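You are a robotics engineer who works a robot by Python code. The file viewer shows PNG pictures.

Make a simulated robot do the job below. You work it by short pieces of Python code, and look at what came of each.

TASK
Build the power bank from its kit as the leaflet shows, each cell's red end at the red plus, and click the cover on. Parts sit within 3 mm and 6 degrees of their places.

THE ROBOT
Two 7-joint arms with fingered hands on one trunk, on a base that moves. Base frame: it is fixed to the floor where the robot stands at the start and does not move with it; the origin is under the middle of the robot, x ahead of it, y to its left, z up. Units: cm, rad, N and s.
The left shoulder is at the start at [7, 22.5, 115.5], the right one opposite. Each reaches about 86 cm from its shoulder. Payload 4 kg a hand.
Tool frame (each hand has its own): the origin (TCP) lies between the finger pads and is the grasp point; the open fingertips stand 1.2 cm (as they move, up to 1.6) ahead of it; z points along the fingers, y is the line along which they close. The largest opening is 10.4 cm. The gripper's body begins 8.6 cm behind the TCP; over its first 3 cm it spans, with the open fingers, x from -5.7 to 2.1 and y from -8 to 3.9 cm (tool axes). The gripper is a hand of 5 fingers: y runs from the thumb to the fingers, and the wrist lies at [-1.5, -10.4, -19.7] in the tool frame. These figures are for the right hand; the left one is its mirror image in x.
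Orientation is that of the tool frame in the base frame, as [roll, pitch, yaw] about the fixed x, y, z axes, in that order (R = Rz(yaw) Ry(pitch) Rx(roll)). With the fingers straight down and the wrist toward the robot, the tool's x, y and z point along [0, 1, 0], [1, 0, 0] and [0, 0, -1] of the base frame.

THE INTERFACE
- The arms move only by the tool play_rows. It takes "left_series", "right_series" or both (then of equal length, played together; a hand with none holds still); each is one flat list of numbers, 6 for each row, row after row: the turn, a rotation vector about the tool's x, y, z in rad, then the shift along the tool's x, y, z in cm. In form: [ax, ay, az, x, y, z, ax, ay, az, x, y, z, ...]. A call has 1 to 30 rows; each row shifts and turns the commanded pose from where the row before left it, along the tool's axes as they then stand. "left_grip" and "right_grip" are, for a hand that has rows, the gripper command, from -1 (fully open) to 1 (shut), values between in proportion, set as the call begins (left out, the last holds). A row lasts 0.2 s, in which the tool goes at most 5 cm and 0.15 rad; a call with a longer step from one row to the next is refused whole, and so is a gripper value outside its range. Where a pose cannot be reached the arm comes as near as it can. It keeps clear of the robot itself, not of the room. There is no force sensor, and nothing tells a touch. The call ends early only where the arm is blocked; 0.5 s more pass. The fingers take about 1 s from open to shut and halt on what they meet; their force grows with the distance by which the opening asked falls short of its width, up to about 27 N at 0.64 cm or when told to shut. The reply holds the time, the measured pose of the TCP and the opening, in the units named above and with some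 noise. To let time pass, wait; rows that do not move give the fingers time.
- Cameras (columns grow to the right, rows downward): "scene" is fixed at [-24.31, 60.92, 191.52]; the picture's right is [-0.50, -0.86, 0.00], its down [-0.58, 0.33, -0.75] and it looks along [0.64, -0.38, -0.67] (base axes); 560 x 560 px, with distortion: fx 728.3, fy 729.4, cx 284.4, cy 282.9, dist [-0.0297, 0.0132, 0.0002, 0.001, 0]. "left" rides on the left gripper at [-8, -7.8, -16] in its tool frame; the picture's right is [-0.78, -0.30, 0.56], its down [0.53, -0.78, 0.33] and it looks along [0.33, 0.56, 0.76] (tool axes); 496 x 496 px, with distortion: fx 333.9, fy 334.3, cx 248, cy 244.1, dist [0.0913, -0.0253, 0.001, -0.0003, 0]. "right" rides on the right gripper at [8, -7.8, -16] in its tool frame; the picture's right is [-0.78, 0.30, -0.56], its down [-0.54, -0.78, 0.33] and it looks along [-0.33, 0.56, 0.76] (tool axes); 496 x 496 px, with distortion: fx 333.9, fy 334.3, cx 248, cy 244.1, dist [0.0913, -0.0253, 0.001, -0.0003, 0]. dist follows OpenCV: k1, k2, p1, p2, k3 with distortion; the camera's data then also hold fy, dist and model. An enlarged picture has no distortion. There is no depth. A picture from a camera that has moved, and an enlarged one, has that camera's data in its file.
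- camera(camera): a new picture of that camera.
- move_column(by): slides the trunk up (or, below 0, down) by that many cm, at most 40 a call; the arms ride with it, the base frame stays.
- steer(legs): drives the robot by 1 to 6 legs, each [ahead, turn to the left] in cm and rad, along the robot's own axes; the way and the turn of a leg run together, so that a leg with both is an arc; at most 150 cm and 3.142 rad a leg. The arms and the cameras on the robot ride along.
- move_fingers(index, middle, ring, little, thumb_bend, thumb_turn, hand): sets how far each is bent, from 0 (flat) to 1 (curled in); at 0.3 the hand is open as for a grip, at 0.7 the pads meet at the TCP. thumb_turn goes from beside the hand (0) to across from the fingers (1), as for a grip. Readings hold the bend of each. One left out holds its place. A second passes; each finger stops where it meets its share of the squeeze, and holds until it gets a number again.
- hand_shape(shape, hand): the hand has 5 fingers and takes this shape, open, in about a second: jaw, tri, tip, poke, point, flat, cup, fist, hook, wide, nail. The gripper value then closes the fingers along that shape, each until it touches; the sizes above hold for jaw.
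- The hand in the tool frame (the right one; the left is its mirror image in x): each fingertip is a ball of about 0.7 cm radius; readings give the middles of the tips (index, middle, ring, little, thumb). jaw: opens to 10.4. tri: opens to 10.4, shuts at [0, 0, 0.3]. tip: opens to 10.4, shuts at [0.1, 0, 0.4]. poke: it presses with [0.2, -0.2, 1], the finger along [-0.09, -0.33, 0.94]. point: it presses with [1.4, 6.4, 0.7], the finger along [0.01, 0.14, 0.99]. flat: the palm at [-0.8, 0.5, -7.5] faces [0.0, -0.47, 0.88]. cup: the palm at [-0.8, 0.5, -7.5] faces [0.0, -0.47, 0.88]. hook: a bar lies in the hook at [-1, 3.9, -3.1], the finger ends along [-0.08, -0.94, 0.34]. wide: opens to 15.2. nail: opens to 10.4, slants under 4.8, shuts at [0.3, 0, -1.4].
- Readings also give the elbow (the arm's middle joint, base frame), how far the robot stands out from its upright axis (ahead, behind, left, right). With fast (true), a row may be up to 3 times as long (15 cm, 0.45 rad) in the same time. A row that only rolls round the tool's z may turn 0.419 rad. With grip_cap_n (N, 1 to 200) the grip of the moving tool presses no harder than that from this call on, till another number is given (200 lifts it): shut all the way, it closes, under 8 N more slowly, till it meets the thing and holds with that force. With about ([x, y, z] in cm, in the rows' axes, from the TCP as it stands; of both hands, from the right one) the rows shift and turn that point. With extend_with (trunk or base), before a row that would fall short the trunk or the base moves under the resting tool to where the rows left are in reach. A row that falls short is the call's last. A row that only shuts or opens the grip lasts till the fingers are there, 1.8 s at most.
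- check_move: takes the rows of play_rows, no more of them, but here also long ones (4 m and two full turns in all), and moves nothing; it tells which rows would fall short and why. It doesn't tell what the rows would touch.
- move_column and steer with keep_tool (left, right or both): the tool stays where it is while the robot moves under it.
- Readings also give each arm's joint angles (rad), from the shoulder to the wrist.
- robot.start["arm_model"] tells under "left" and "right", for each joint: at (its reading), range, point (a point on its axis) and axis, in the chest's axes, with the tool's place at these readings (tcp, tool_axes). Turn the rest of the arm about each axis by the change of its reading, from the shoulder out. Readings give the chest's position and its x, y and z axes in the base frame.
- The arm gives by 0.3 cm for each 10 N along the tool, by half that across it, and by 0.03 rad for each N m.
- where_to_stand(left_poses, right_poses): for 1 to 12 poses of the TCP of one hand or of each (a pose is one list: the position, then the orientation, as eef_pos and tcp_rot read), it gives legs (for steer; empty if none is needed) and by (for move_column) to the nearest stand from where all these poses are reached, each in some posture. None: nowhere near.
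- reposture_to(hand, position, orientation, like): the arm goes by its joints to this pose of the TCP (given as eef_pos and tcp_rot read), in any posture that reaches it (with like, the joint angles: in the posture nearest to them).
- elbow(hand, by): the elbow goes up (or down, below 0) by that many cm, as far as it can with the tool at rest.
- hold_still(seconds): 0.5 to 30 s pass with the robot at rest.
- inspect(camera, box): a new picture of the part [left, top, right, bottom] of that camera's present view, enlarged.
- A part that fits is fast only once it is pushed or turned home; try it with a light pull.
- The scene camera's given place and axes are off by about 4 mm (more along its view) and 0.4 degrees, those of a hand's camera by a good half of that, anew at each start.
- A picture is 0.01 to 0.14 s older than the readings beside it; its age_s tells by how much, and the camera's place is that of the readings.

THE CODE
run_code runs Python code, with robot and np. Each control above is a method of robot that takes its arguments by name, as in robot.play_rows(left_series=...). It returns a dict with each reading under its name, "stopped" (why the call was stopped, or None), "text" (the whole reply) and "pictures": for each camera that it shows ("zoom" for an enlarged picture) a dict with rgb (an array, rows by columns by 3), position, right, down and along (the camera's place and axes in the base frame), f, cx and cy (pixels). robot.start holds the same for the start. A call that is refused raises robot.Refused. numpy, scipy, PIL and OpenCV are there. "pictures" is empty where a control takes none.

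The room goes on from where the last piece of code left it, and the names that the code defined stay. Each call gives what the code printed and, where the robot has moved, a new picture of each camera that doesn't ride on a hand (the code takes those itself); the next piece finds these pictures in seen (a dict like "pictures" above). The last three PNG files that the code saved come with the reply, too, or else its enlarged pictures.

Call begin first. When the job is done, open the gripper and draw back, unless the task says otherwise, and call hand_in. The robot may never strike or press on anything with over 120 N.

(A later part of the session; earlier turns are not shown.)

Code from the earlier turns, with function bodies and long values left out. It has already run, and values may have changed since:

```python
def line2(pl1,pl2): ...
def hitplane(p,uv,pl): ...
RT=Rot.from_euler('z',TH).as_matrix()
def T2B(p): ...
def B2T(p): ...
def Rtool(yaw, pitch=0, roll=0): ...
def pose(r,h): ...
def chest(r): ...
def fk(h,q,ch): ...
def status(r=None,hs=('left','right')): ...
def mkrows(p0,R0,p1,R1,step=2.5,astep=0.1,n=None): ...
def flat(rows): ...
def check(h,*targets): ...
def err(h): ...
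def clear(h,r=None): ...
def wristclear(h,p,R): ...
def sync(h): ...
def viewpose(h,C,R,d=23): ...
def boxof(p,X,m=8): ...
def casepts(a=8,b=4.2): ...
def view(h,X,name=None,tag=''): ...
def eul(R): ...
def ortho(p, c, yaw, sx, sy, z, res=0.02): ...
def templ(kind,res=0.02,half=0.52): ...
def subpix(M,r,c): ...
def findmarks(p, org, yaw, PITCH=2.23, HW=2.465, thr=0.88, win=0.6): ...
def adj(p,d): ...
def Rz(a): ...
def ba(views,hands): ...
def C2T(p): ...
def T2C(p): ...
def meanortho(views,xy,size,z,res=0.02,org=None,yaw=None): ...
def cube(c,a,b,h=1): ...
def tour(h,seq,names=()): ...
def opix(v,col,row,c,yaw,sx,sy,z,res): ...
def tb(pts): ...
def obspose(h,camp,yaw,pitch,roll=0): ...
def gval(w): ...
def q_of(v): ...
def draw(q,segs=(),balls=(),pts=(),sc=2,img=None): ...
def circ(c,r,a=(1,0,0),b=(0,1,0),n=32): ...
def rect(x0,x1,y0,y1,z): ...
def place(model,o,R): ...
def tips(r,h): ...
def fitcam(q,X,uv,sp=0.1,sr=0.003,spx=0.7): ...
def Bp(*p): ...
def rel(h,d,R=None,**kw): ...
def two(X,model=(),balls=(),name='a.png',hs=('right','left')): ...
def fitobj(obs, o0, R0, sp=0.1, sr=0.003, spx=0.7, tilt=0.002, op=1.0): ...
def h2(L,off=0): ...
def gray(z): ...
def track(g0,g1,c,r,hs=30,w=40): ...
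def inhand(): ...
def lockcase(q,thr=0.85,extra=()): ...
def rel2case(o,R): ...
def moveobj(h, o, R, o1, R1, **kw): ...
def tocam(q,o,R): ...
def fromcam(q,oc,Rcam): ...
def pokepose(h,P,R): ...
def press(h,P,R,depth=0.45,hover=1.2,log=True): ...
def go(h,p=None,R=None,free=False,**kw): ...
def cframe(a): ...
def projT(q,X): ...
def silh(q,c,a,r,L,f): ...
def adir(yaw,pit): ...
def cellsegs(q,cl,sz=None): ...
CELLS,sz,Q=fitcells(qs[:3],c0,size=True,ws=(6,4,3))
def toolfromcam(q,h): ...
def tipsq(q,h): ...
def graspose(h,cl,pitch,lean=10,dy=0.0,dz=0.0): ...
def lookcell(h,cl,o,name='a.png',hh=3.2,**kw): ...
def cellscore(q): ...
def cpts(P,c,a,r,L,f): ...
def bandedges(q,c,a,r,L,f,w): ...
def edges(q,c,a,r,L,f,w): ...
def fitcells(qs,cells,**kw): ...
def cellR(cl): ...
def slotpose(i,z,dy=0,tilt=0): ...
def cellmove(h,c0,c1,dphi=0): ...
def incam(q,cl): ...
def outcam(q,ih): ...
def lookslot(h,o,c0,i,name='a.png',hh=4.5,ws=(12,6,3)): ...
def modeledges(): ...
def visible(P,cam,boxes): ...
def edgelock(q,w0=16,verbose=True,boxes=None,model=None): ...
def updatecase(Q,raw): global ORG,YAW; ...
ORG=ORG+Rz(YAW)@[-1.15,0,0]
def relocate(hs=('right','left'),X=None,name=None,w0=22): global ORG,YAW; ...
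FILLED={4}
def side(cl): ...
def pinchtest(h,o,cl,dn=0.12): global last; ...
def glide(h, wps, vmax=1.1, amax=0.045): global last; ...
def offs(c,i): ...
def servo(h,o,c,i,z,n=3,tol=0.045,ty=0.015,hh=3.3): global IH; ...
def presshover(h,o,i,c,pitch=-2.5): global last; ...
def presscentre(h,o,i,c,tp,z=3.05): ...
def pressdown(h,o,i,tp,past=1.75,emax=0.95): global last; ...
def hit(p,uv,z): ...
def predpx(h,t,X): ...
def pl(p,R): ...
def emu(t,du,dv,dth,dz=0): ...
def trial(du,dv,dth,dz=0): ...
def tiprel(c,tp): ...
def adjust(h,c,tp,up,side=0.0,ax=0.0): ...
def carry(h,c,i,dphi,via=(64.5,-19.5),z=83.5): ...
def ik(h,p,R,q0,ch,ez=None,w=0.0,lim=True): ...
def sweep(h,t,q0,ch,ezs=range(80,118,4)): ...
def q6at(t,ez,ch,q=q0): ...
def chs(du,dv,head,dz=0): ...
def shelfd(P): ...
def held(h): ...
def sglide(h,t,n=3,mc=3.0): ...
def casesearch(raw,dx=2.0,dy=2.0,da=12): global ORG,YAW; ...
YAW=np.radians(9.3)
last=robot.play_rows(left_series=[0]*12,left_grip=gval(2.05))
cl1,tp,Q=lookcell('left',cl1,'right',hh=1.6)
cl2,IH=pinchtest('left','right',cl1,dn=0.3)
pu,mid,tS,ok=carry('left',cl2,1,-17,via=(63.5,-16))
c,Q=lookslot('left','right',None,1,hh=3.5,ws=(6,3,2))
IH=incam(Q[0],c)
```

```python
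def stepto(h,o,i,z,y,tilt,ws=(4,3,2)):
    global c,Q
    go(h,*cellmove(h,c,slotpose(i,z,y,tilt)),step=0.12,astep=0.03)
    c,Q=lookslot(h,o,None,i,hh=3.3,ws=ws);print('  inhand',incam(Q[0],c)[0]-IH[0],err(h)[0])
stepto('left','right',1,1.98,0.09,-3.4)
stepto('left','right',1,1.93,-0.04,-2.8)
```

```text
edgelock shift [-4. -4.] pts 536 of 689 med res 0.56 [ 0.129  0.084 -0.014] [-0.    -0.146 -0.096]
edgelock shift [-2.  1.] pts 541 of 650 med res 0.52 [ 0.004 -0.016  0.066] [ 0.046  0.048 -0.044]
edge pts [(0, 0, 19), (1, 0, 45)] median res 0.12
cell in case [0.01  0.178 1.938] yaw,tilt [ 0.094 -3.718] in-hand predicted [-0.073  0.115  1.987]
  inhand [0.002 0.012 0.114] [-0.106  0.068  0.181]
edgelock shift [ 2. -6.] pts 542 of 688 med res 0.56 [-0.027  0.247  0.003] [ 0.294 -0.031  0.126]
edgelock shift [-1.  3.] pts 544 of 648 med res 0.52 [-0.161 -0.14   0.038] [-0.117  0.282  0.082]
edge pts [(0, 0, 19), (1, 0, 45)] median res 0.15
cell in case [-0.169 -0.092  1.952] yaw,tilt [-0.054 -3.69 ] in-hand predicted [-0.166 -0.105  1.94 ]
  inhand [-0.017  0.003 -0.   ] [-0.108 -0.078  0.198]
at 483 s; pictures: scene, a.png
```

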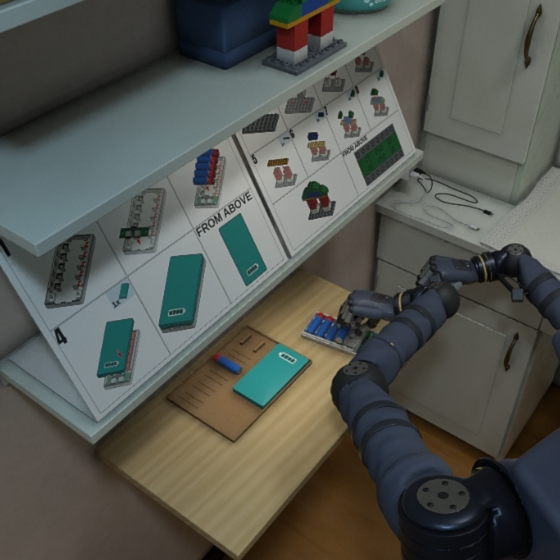

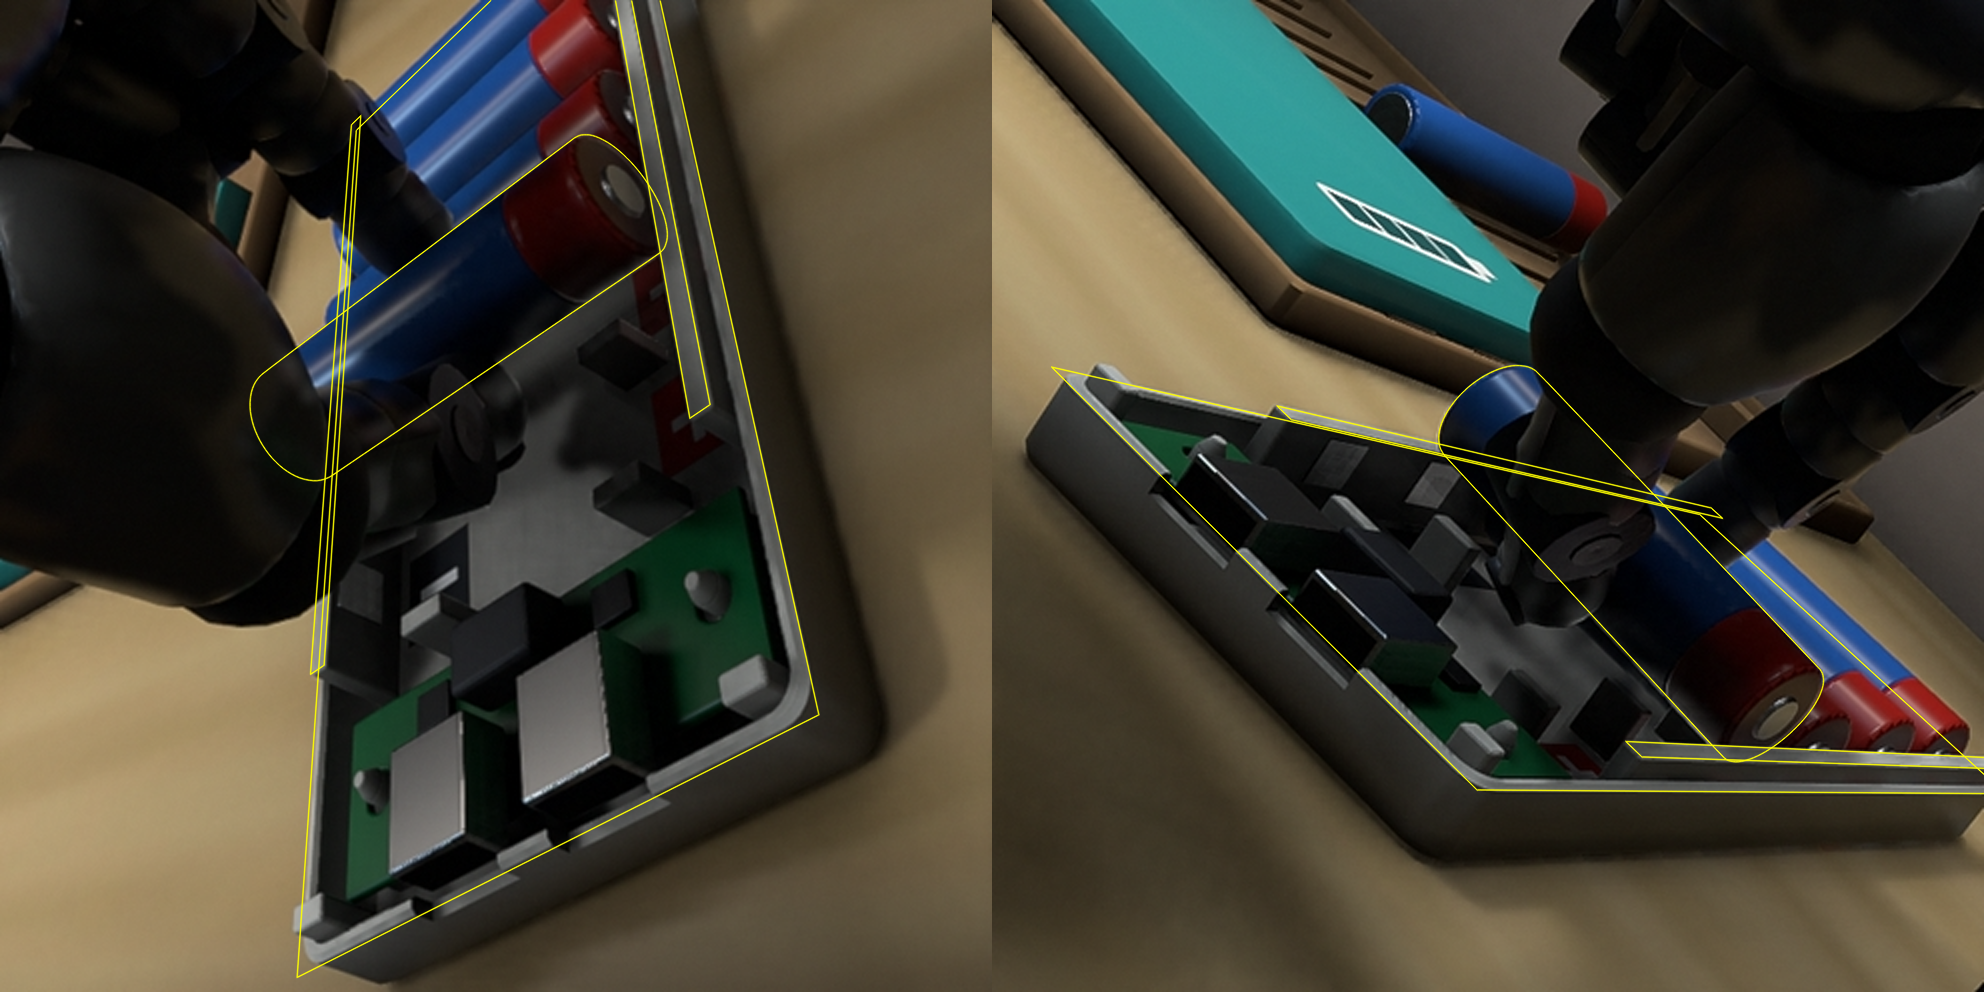

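```python
stepto('left','right',1,1.8,-0.06,-1.2)
stepto('left','right',1,1.62,-0.02,-0.3)
```

```text
edgelock shift [-3. -7.] pts 555 of 699 med res 0.53 [0.069 0.293 0.037] [0.343 0.136 0.19 ]
edgelock shift [-1.  4.] pts 544 of 648 med res 0.51 [-0.208 -0.166  0.071] [-0.127  0.315  0.063]
edge pts [(0, 0, 20), (1, 0, 43)] median res 0.13
cell in case [ 0.175 -0.051  1.88 ] yaw,tilt [-0.867 -0.842] in-hand predicted [ 0.147 -0.085  1.891]
  inhand [-0.013  0.009  0.043] [-0.082  0.161  0.319]
edgelock shift [ 2. -9.] pts 538 of 699 med res 0.63 [-0.009  0.328  0.039] [ 0.261 -0.053  0.337]
edgelock shift [0. 4.] pts 547 of 650 med res 0.49 [-0.206 -0.222  0.077] [-0.219  0.275  0.028]
edge pts [(0, 0, 17), (1, 0, 45)] median res 0.12
cell in case [0.003 0.02  1.649] yaw,tilt [-0.366 -0.161] in-hand predicted [-0.026  0.002  1.651]
  inhand [-0.009 -0.006  0.032] [-0.011  0.14   0.328]
at 484 s; pictures: scene, a.png
```

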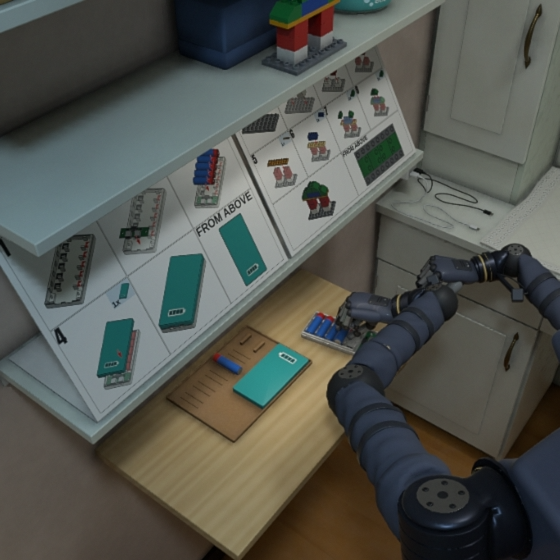

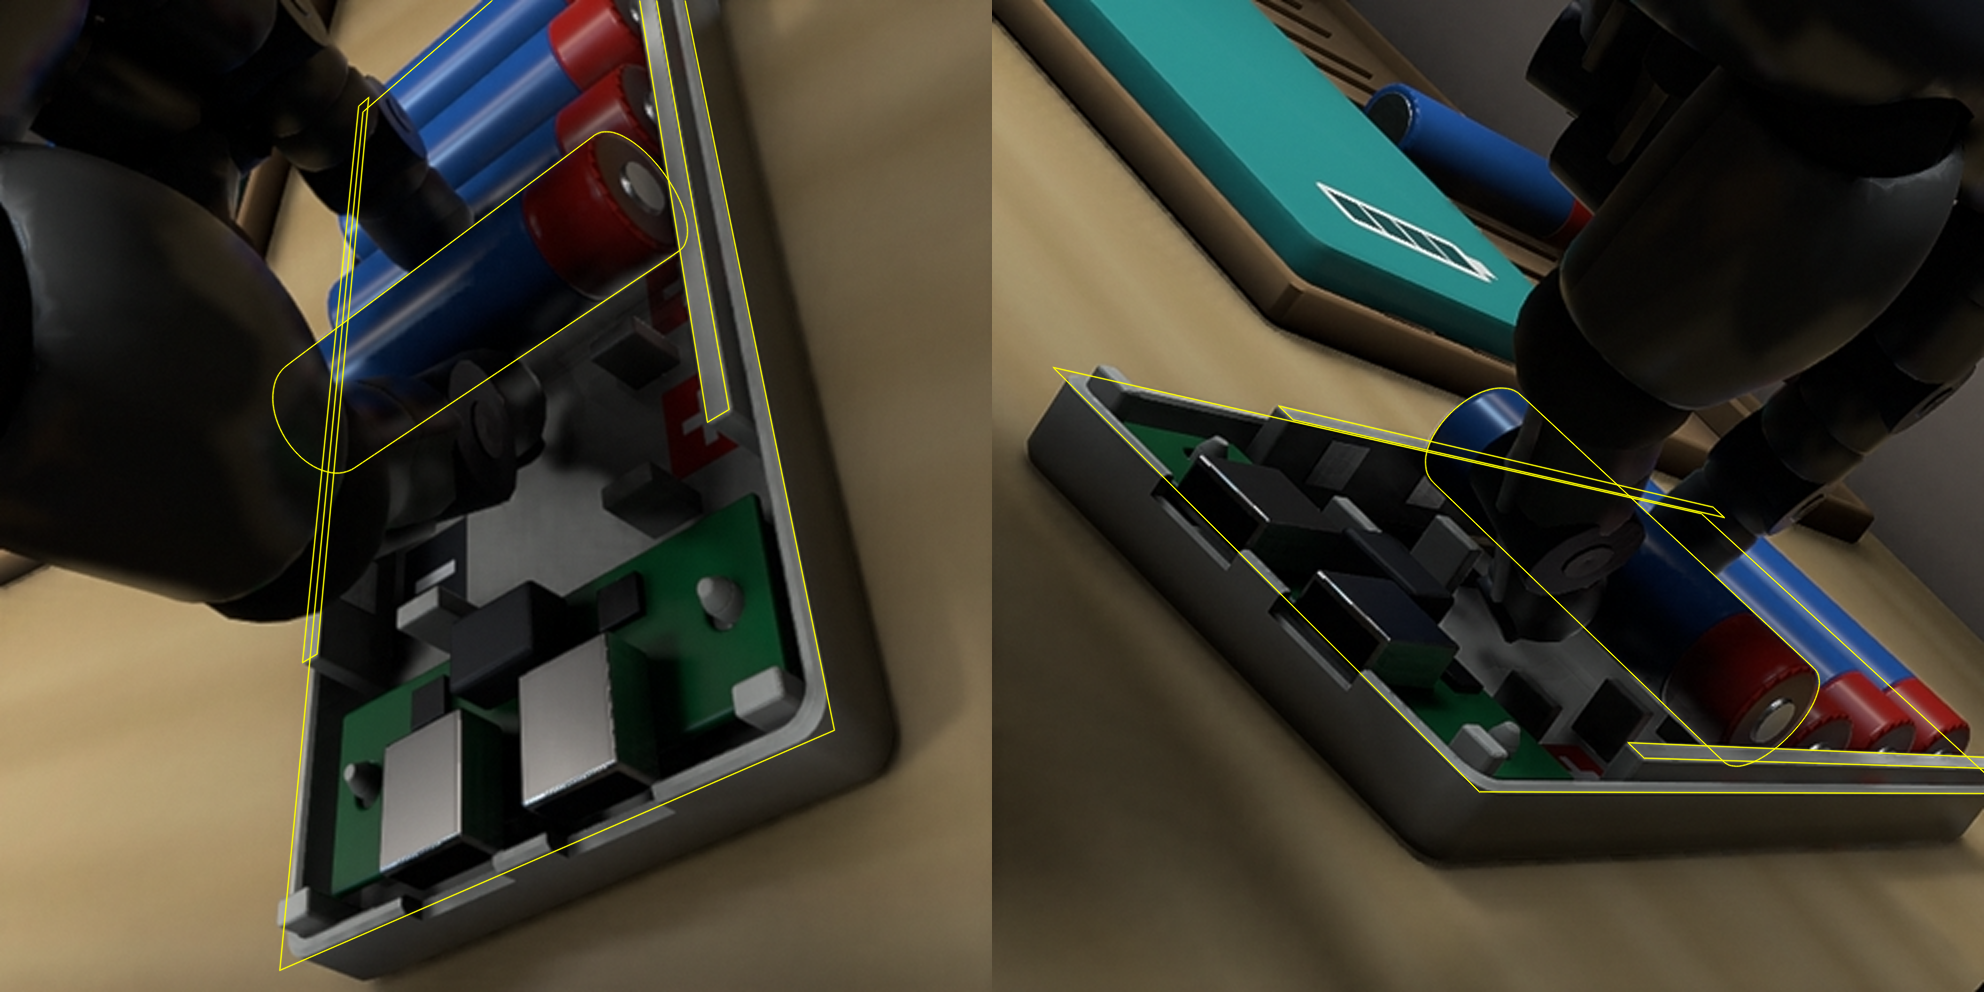

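```python
rel('left',[0,0,-0.04])
last=robot.play_rows(left_series=[0]*12,left_grip=gval(2.15));print(last['left_width'])
rel('left',[-0.2,0,2.4],step=0.5)
Q=relocate(hs=('left','right'),w0=14);print(ORG,np.degrees(YAW))
c,Q=lookslot('left','right',slotpose(1,1.62),1,hh=3.3,ws=(6,3,2))
c,Q,tp=presshover('left','right',1,c);print(clear('left'))
```

```text
2.39
case from views [[ 59.268 -27.431  80.44 ]
 [ 58.93  -27.688  80.289]] [10.11  10.178]
edgelock shift [-8. -7.] pts 581 of 710 med res 0.40 [ 0.183  0.108 -0.147] [-0.041 -0.019  0.133]
edgelock shift [-1.  2.] pts 559 of 657 med res 0.49 [-0.064 -0.015  0.167] [0.067 0.102 0.041]
case from views [[ 59.27  -27.422  80.43 ]
 [ 58.948 -27.673  80.281]] [10.156 10.189]
[ 59.109 -27.548  80.293] 10.172486181033953
edgelock shift [-8. -7.] pts 568 of 711 med res 0.50 [ 0.218  0.14  -0.124] [ 0.01  -0.153  0.033]
edgelock shift [-2.  2.] pts 533 of 651 med res 0.52 [-0.014 -0.024  0.088] [0.064 0.053 0.007]
edge pts [(0, 0, 20), (1, 0, 46)] median res 0.12
cell in case [-0.006  0.013  1.612] yaw,tilt [-1.73  -0.145] in-hand predicted [ 0.   -0.    1.62]
edgelock shift [ 2. -8.] pts 688 of 850 med res 0.73 [0.095 0.139 0.068] [-0.239 -0.309  0.243]
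edgelock shift [-1.  2.] pts 544 of 681 med res 0.50 [-0.005 -0.059  0.05 ] [ 0.029  0.059 -0.145]
edge pts [(0, 0, 36), (1, 0, 57)] median res 0.16
cell in case [0.061 0.052 1.58 ] yaw,tilt [-0.669  1.034] in-hand predicted [-0.006  0.013  1.612]
tips [array([0.937, 0.067, 4.072]), array([-0.943,  0.167,  4.042])] 0.48 (array([0.146, 0.132, 0.157]), array([ 0.189, -0.08 , -0.202]))
7.4
at 501 s; pictures: scene, a.png
```

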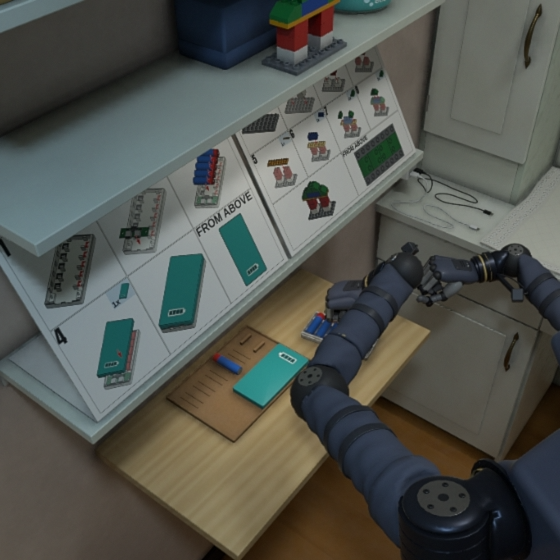

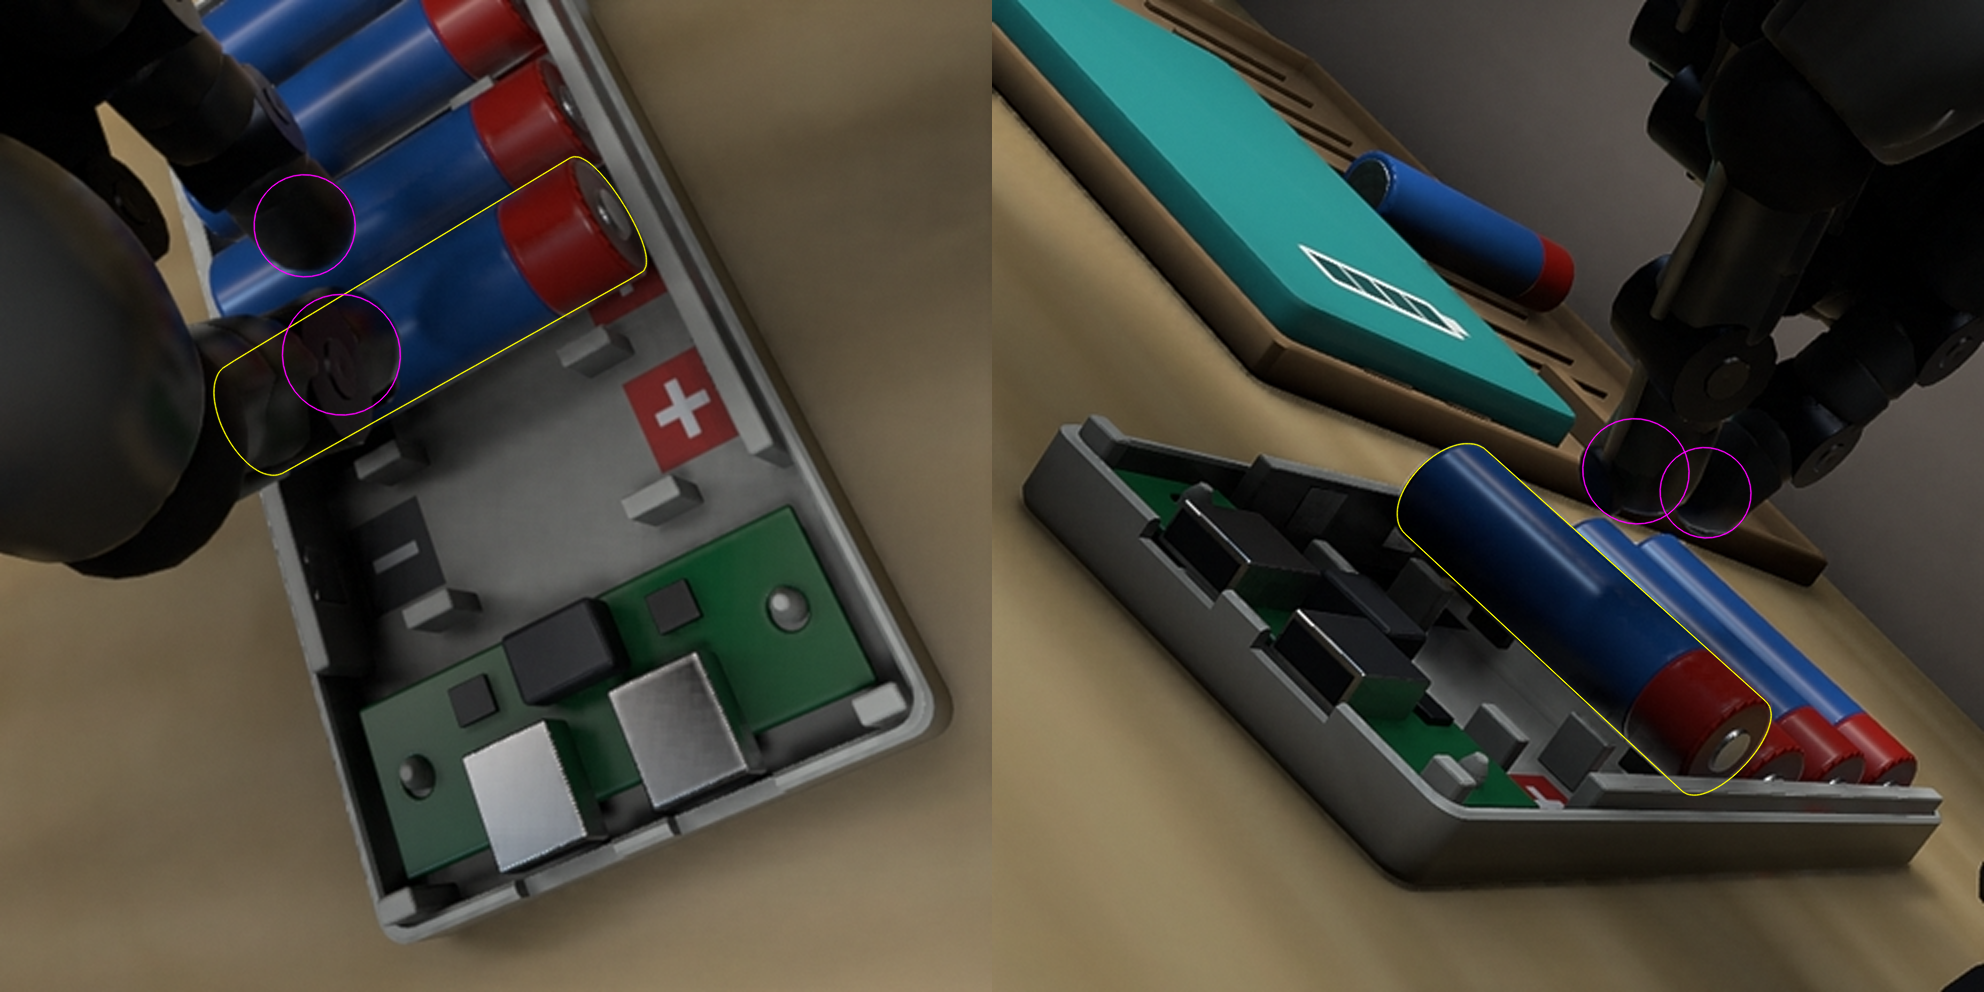

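```python
c,Q,tp=presscentre('left','right',1,c,tp,z=3.2)
m=(tp[0]+tp[1])/2
if abs(m[0])<0.2: c,Q=pressdown('left','right',1,tp,past=1.65,emax=1.1)
```

```text
edgelock shift [1. 1.] pts 656 of 840 med res 0.71 [0.151 0.033 0.057] [ 0.093 -0.43   0.122]
edgelock shift [-2.  2.] pts 553 of 681 med res 0.51 [-0.072 -0.065  0.079] [ 0.022  0.164 -0.175]
edge pts [(0, 0, 30), (1, 0, 57)] median res 0.09
cell in case [0.076 0.059 1.578] yaw,tilt [0.233 0.363] in-hand predicted [0.061 0.052 1.58 ]
tips [array([ 0.878, -0.062,  3.213]), array([-1.056, -0.   ,  3.25 ])] 0.49 (array([-0.039,  0.213,  0.254]), array([ 0.189, -0.08 , -0.145]))
0.25 [0.048 0.263 0.294] [ 0.189 -0.08  -0.202] 0.49 [-0.11, 0.94, 0.41] [-0.05, -0.99, 0.28]
0.50 [0.14  0.355 0.314] [ 0.189 -0.08  -0.202] 0.49 [-0.11, 0.94, 0.41] [-0.05, -0.99, 0.28]
0.75 [0.035 0.182 0.314] [ 0.189 -0.08  -0.145] 0.38 [-0.11, 0.94, 0.41] [-0.05, -0.99, 0.28]
1.00 [0.057 0.259 0.434] [-0.134  0.095  0.084] 0.3 [-0.11, 0.94, 0.41] [-0.05, -0.99, 0.28]
1.25 [0.145 0.212 0.584] [-0.19   0.085  0.084] 0.31 [-0.11, 0.94, 0.41] [0.08, -0.96, 0.28]
1.50 [0.182 0.196 0.714] [-0.303  0.064  0.084] 0.53 [-0.13, 1.02, 0.5] [0.04, -0.97, 0.23]
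1.70 [-0.01   0.255  0.674] [-0.303  0.064  0.084] 0.59 [-0.16, 0.86, 0.37] [0.06, -0.99, 0.16]
1.90 [-0.03   0.285  0.794] [-0.329 -0.115 -0.087] 0.59 [-0.12, 0.94, 0.47] [0.06, -0.99, 0.16]
2.01 [0.057 0.259 0.796] [-0.329 -0.115 -0.087] 0.59 [-0.12, 0.94, 0.47] [0.06, -0.99, 0.16]
edgelock shift [ 0. -6.] pts 652 of 827 med res 0.72 [0.099 0.097 0.008] [-0.132 -0.274  0.162]
edgelock shift [-1.  3.] pts 501 of 651 med res 0.50 [-0.105 -0.09   0.051] [ 0.035  0.155 -0.105]
edge pts [(0, 0, 46), (1, 0, 38)] median res 0.12
cell in case [0.019 0.044 0.862] yaw,tilt [0.587 0.334] in-hand predicted [ 0.   -0.    0.88]
at 516 s; pictures: scene, a.png
```

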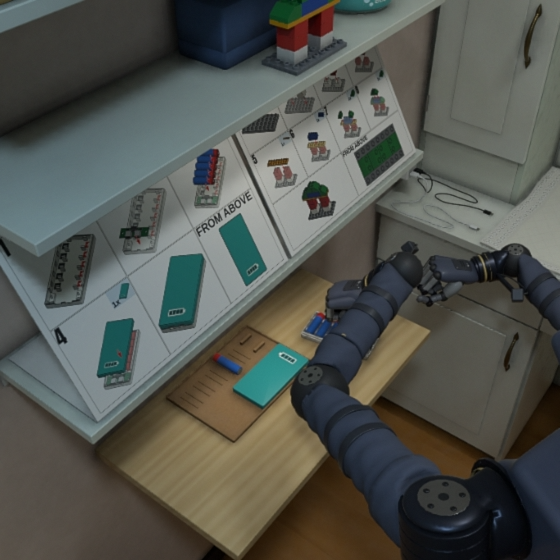

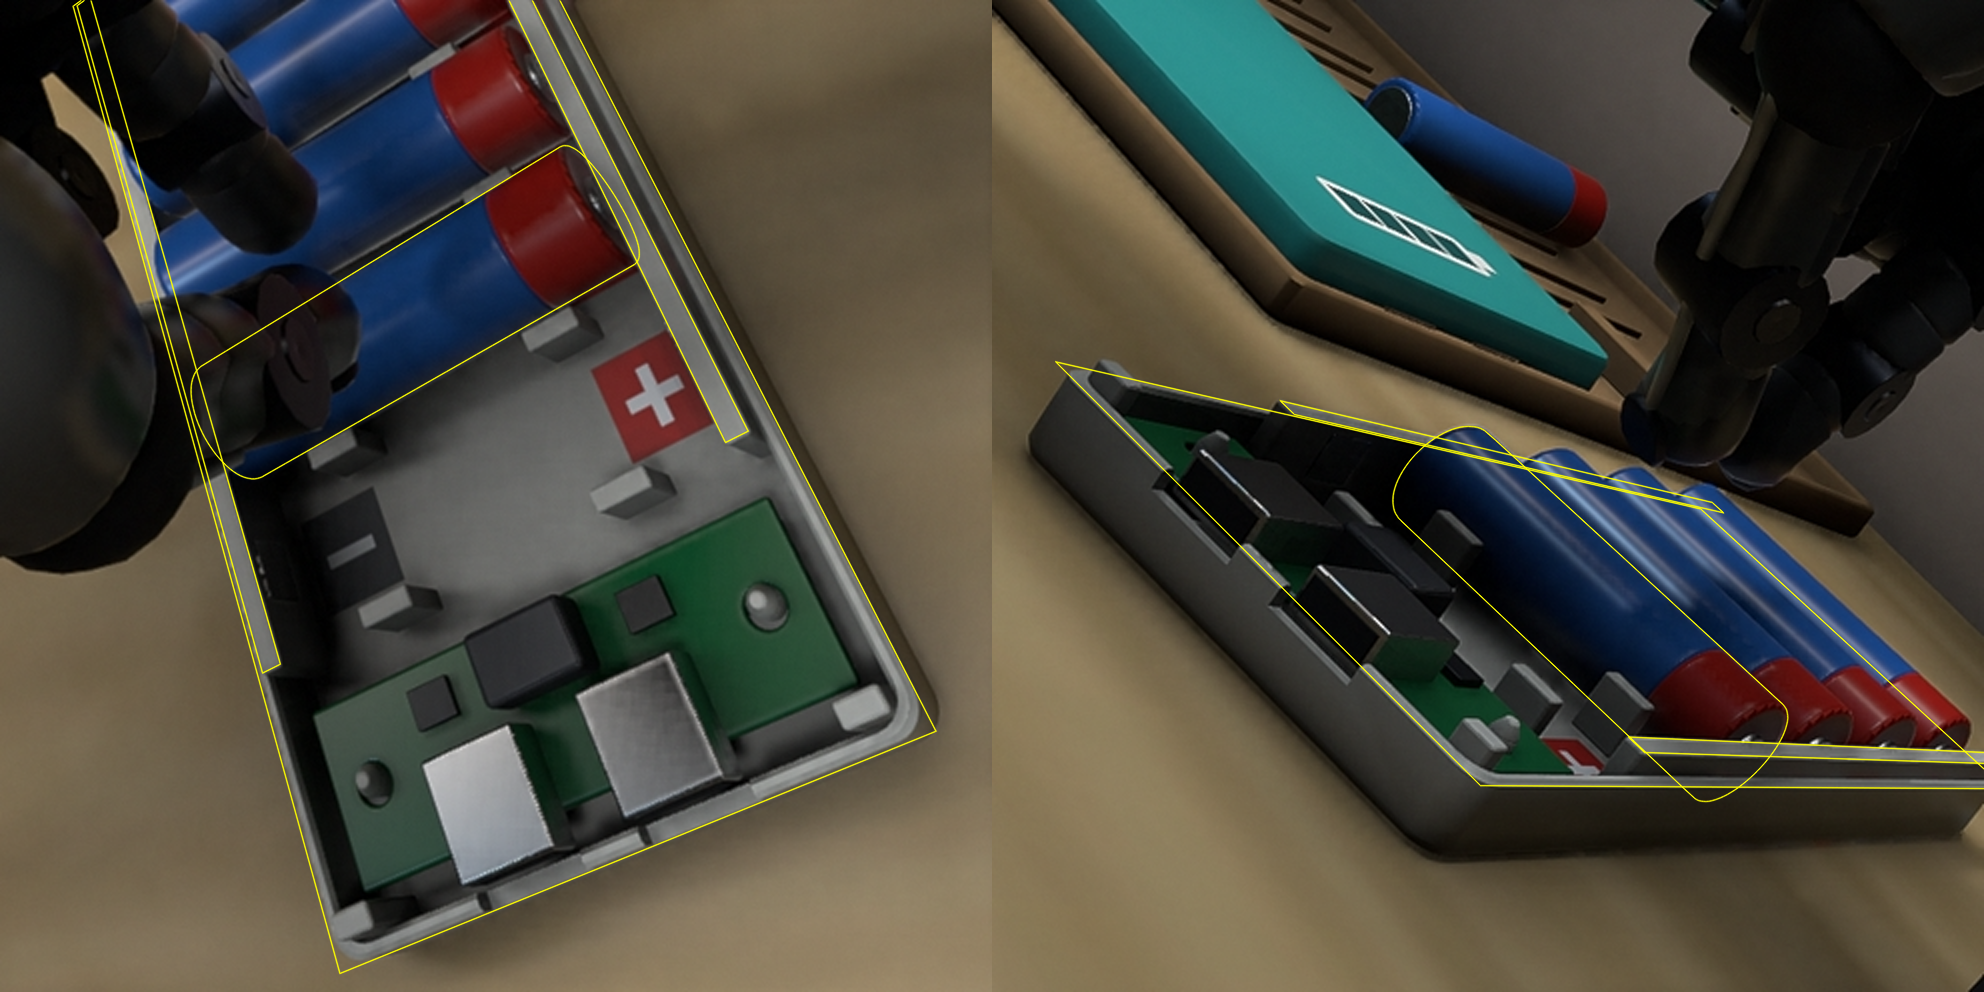

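```python
FILLED.add(1)
go('left',C2T([-2.2,0,6]),step=1.0)
sglide('left',(np.array([56,-15,87.]),Rtool(-25,-30,0)),2)
last=robot.hand_shape(shape='fist',hand='left');status()
cl=CELLS[3].copy();pG,RG=graspose('right',cl,-2.5,lean=12)
c_=(T2B([4.4,1.4,110]),RT@Rz(0))
def ikat(h,t,ez,ch,q):
    q,e,el,wr=ik(h,T2B(t[0]),t[1],np.array(q,float),ch,ez,lim=False);return q.round(2),round(float(e),2),el.round(1),wr.round(1)
qr=[0.545,0.843,-0.468,2.143,0.75,-1.454,0.538]
for t in [(pG,RG),(C2T([-4.5,0,2.5]),Rtool(10,-10,-12)),(C2T([-4.5,0,2.5]),Rtool(10,-2.5,0))]:
    print(ikat('right',t,92,c_,qr),ikat('right',t,98,c_,qr))
```

```text
glide left 0.44 clear 9.0 elbow [ 45.488  13.589 100.02 ] [0.166 0.247 0.194] [ 0.024  0.056 -0.036]
glide left 0.44 clear 9.0 elbow [ 44.527  25.752 100.75 ] [0.076 0.312 0.11 ] [-0.18   0.021 -0.152]
left tcp [ 56.063 -14.693  87.12 ] yaw -25.1 z [0.45, -0.22, -0.866] w 0.0 wrist [39.746 -5.252 99.02 ] elbow [ 44.756  25.355 100.791] q [1.152, 0.84, -1.456, 2.091, 0.065, -1.358, 1.522]
right tcp [ 48.353 -42.892  84.33 ] yaw 45.1 z [0.465, 0.478, -0.745] w 0.01 wrist [ 34.732 -58.958  92.07 ] elbow [  8.061 -43.041  92.301] q [0.916, 0.307, -0.4, 0.778, 1.857, -1.316, -1.463]
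base [-4.1, 0.04, -0.156] chest [ -3.566   1.427 110.13 ] stopped None t 524.2
(array([ 0.93,  0.06, -0.23,  1.01,  0.88, -1.57, -1.35]), 0.0, array([ 39.1, -22.7,  92. ]), array([ 68.5, -18. , 100.8])) (array([ 1.14,  0.36, -0.98,  1.01,  1.54, -1.21, -1.21]), 0.0, array([ 40.5, -31.2,  98. ]), array([ 68.5, -18. , 100.8]))
(array([ 0.27,  0.97, -0.38,  2.23,  0.46, -1.28,  0.55]), 0.0, array([ 18.3, -48. ,  92. ]), array([ 40.7, -28.1, 100.3])) (array([ 0.5 ,  1.16, -0.7 ,  2.23,  0.48, -1.18,  0.76]), 0.0, array([ 19.6, -50.8,  98. ]), array([ 40.7, -28.1, 100.3]))
(array([ 0.31,  0.95, -0.28,  2.11,  0.8 , -1.31,  0.44]), 0.0, array([ 19.1, -47.7,  92. ]), array([ 43.8, -31.8, 102. ])) (array([ 0.48,  1.15, -0.56,  2.11,  0.85, -1.14,  0.61]), 0.0, array([ 19.6, -50.8,  98. ]), array([ 43.8, -31.8, 102. ]))
at 524 s; pictures: scene
```

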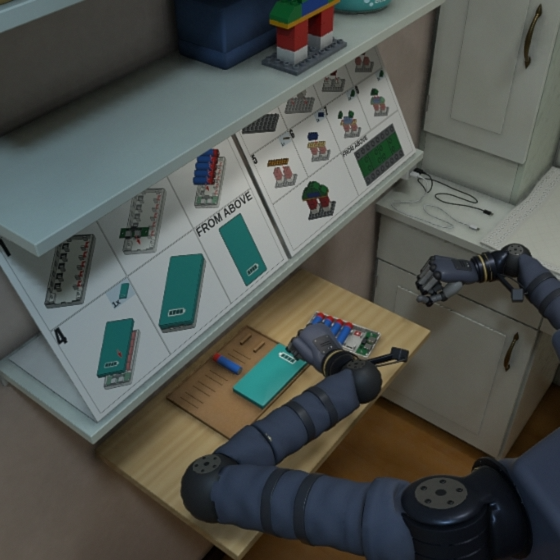

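```python
last=robot.steer(legs=[[0,0.55],[8,0]],keep_tool='both');print(last['stopped'])
last=robot.move_column(by=-2.5,keep_tool='both');status();print(clear('left'),clear('right'))
sync('left');sync('right')
tC=obspose('left',(40,-2,92),-14,-45);print(tC[0],predpx('left',tC,[cl[:3]]),check('left',tC).split('\n')[0])
```

```text
None
left tcp [ 55.992 -14.707  87.16 ] yaw -24.8 z [0.448, -0.215, -0.868] w 9.57 wrist [39.564 -5.298 99.191] elbow [42.9   25.499 96.883] q [1.243, 0.124, -1.529, 1.873, 0.126, -1.363, 1.381]
right tcp [ 48.291 -43.17   84.35 ] yaw 45.4 z [0.47, 0.473, -0.745] w 0.01 wrist [ 34.487 -58.788  92.075] elbow [  5.998 -47.228  87.665] q [-0.316, 0.878, 0.588, 1.627, 2.194, -1.178, -1.288]
base [3.61, 3.02, 0.381] chest [  4.338   1.405 107.41 ] stopped None t 532.4
13.1 23.5
[58.265  1.691 86.202] ([[352.0, 243.0]], [33.1]) every row is in reach
at 532 s; pictures: scene
```

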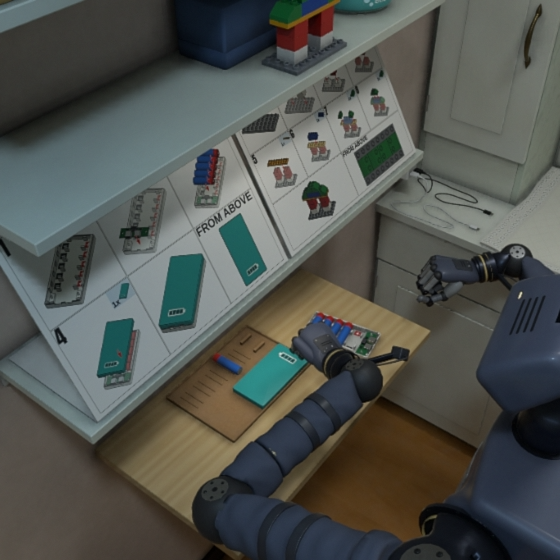

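```python
go('left',*tC,step=2.0,free=True);print(clear('left'))
go('right',np.array([53,-40,88.]),Rtool(45,-30,0),step=2.0,free=True)
last=robot.hand_shape(shape='tip',hand='right')
last=robot.play_rows(right_series=[0]*12,right_grip=gval(2.3));print(last['right_width'])
w1=(np.array([63,-21,86.]),Rtool(55,-12,-8));w2=(pG+[0,0,2.4],RG)
t=check('right',w1,w2,(pG,RG)).split('\n')[0];print(t,wristclear('right',*w2))
if t.startswith('every'):
    if sglide('right',w1,2): sglide('right',w2,3,mc=2.0)
    go('right',*w2,free=True);status(hs=['right'])
    cl1,tp,Q=lookcell('right',cl,'left')
```

```text
18.2
2.06
every row is in reach (array([ 68.472, -17.989, 103.185]), 3.314789347672243)
glide right 2.19 clear 7.8 elbow [ 17.697 -51.422  95.12 ] [0.087 0.045 0.05 ] [-0.193 -0.064 -0.496]
glide right 2.19 clear 3.5 elbow [ 28.142 -45.472  92.23 ] [0.06  0.128 0.05 ] [ 0.083 -0.094 -0.138]
glide right 2.19 clear 3.4 elbow [ 33.038 -40.789  92.21 ] [ 0.05   0.224 -0.109] [-0.004  0.139 -0.044]
glide right 2.19 clear 3.4 elbow [ 37.132 -36.367  93.29 ] [-0.001  0.044 -0.037] [ 0.235 -0.065 -0.179]
glide right 2.19 clear 3.3 elbow [ 40.919 -29.853  96.18 ] [ 0.098  0.115 -0.076] [-0.225 -0.041 -0.188]
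right tcp [71.197 -6.629 84.01 ] yaw 89.8 z [0.209, 0.038, -0.977] w 2.19 wrist [ 68.444 -17.798 103.233] elbow [ 40.799 -29.964  95.988] q [1.164, 0.302, -0.815, 1.031, 1.415, -1.358, -1.15]
base [3.61, 3.02, 0.381] chest [  4.34    1.436 107.36 ] stopped None t 551.7
edge pts [(0, 0, 67), (1, 0, 69)] median res 0.20
cell [71.189 -6.71  81.34 ] [ 0.054 -0.126] tips (axial,side,up) [array([0.229, 1.709, 2.434]), array([ 0.244, -1.953,  2.405])]
at 552 s; pictures: scene, a.png
```

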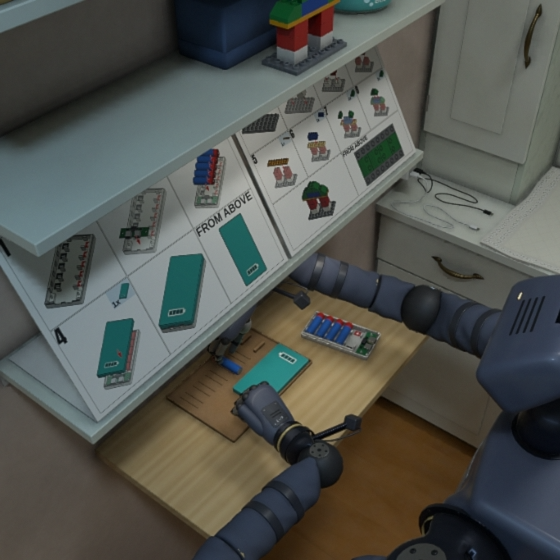

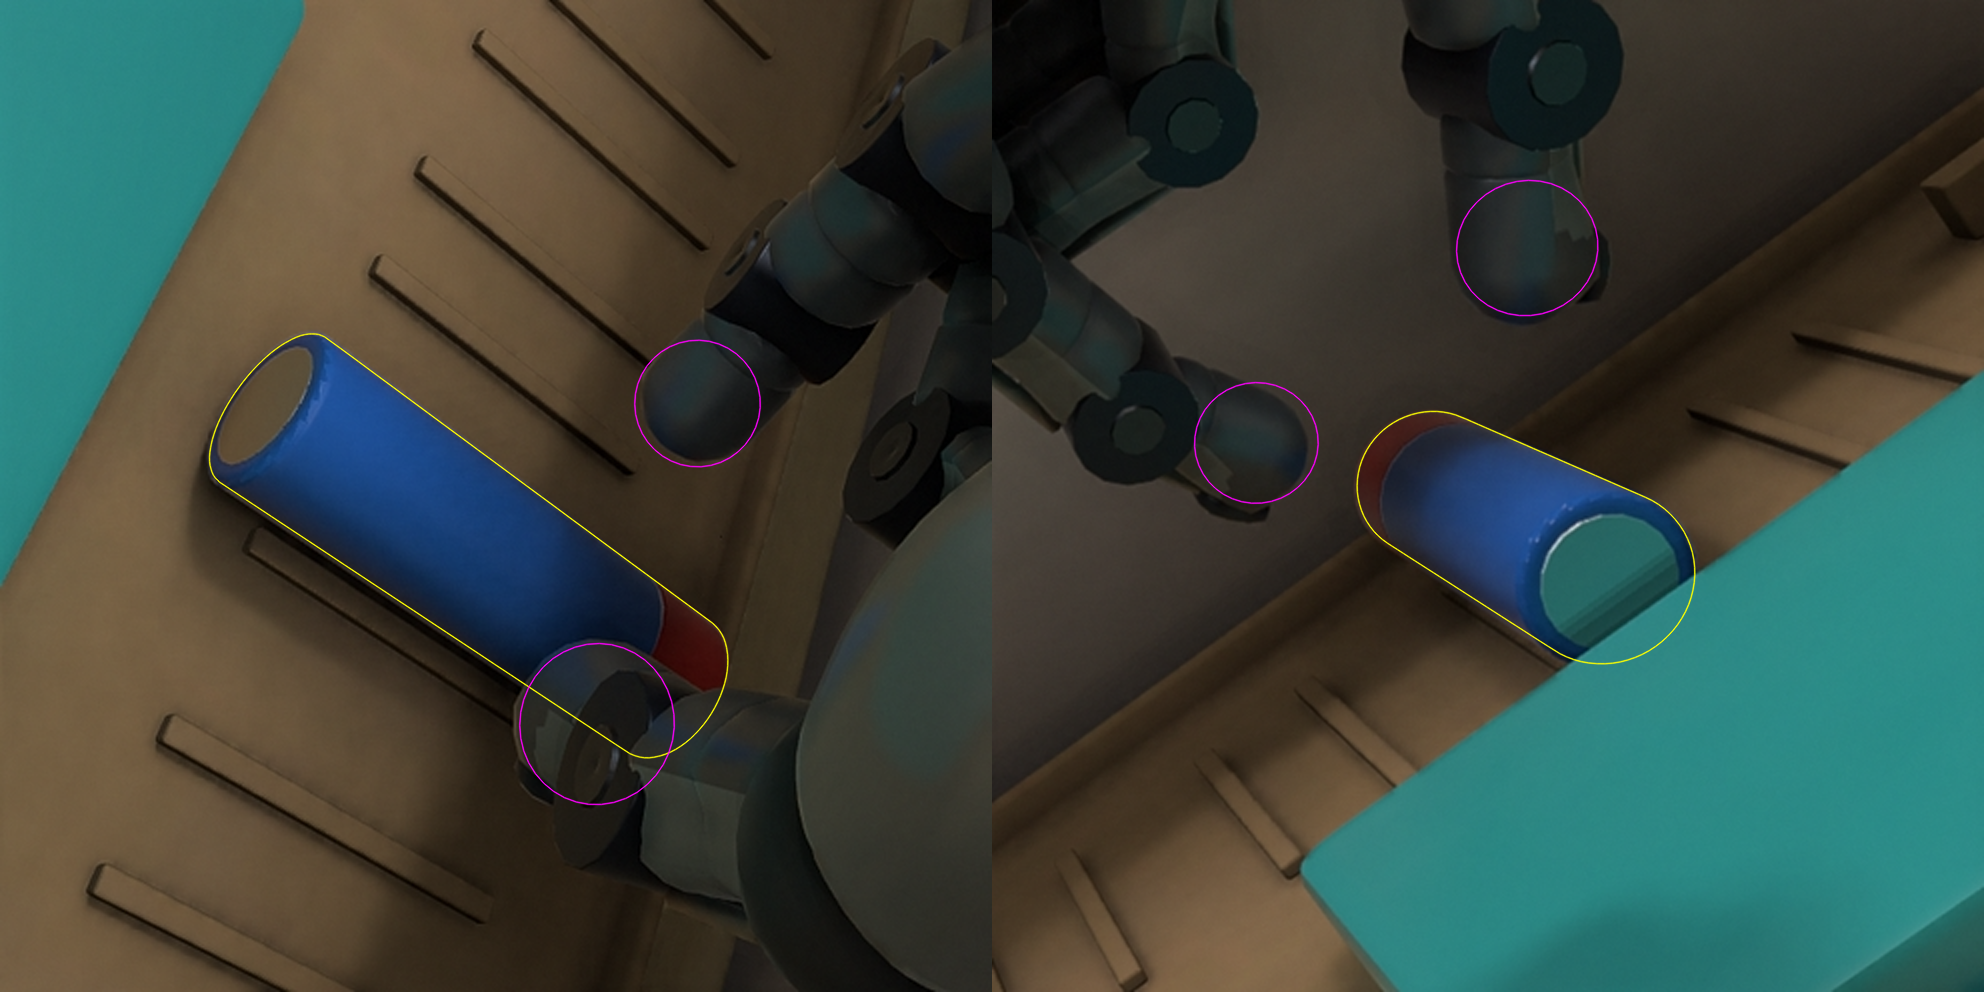

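```python
adjust('right',cl1,tp,1.3,side=0.0)
cl1,tp,Q=lookcell('right',cl1,'left',hh=2.2)
adjust('right',cl1,tp,0.42,side=0.0)
cl1,tp,Q=lookcell('right',cl1,'left',hh=1.6);print(err('right'))
t,_=tiprel(cl1,tp);m=(t[0]+t[1])/2
if abs(m[0])>0.12 or abs(m[1])>0.15:
    adjust('right',cl1,tp,0.42);cl1,tp,Q=lookcell('right',cl1,'left',hh=1.6);t,_=tiprel(cl1,tp);m=(t[0]+t[1])/2
cl2,IH=pinchtest('right','left',cl1,dn=m[2]-0.27)
```

```text
edge pts [(0, 0, 60), (1, 0, 61)] median res 0.27
cell [71.049 -6.708 81.366] [-0.212 -0.272] tips (axial,side,up) [array([-0.07 ,  1.878,  1.282]), array([-0.034, -1.784,  1.255])]
edge pts [(0, 0, 46), (1, 0, 52)] median res 0.23
cell [71.073 -6.715 81.447] [ 0.043 -0.346] tips (axial,side,up) [array([0.031, 1.87 , 0.406]), array([ 0.05 , -1.792,  0.374])]
(array([0.172, 0.046, 0.031]), array([-0.225, -0.041, -0.188]))
(array([ 0.056,  0.181, -0.019]), array([-0.225, -0.041, -0.188]))
1.44 [[0.01, 1.4, 0.39], [-0.78, -0.23, -5.82], [-2.5, -0.61, -6.52], [-3.7, -0.62, -6.98], [-0.11, -1.42, 0.24]] (array([ 0.052,  0.172, -0.029]), array([-0.225, -0.041, -0.188]))
edge pts [(0, 0, 46), (1, 0, 75)] median res 0.45
cell [70.794 -6.572 82.157] [-0.099 -0.156] tips (axial,side,up) [array([0.121, 1.437, 0.133]), array([ 0.203, -1.388,  0.192])]
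edge pts [(0, 0, 45), (1, 0, 76)] median res 0.34
cell [70.785 -6.556 82.139] [-0.009 -0.149] tips (axial,side,up) [array([0.135, 1.44 , 0.121]), array([ 0.214, -1.385,  0.18 ])]
slip [-0.    -0.008 -0.015] [ 0.04  -0.061  0.022]
at 560 s; pictures: scene, a.png
```

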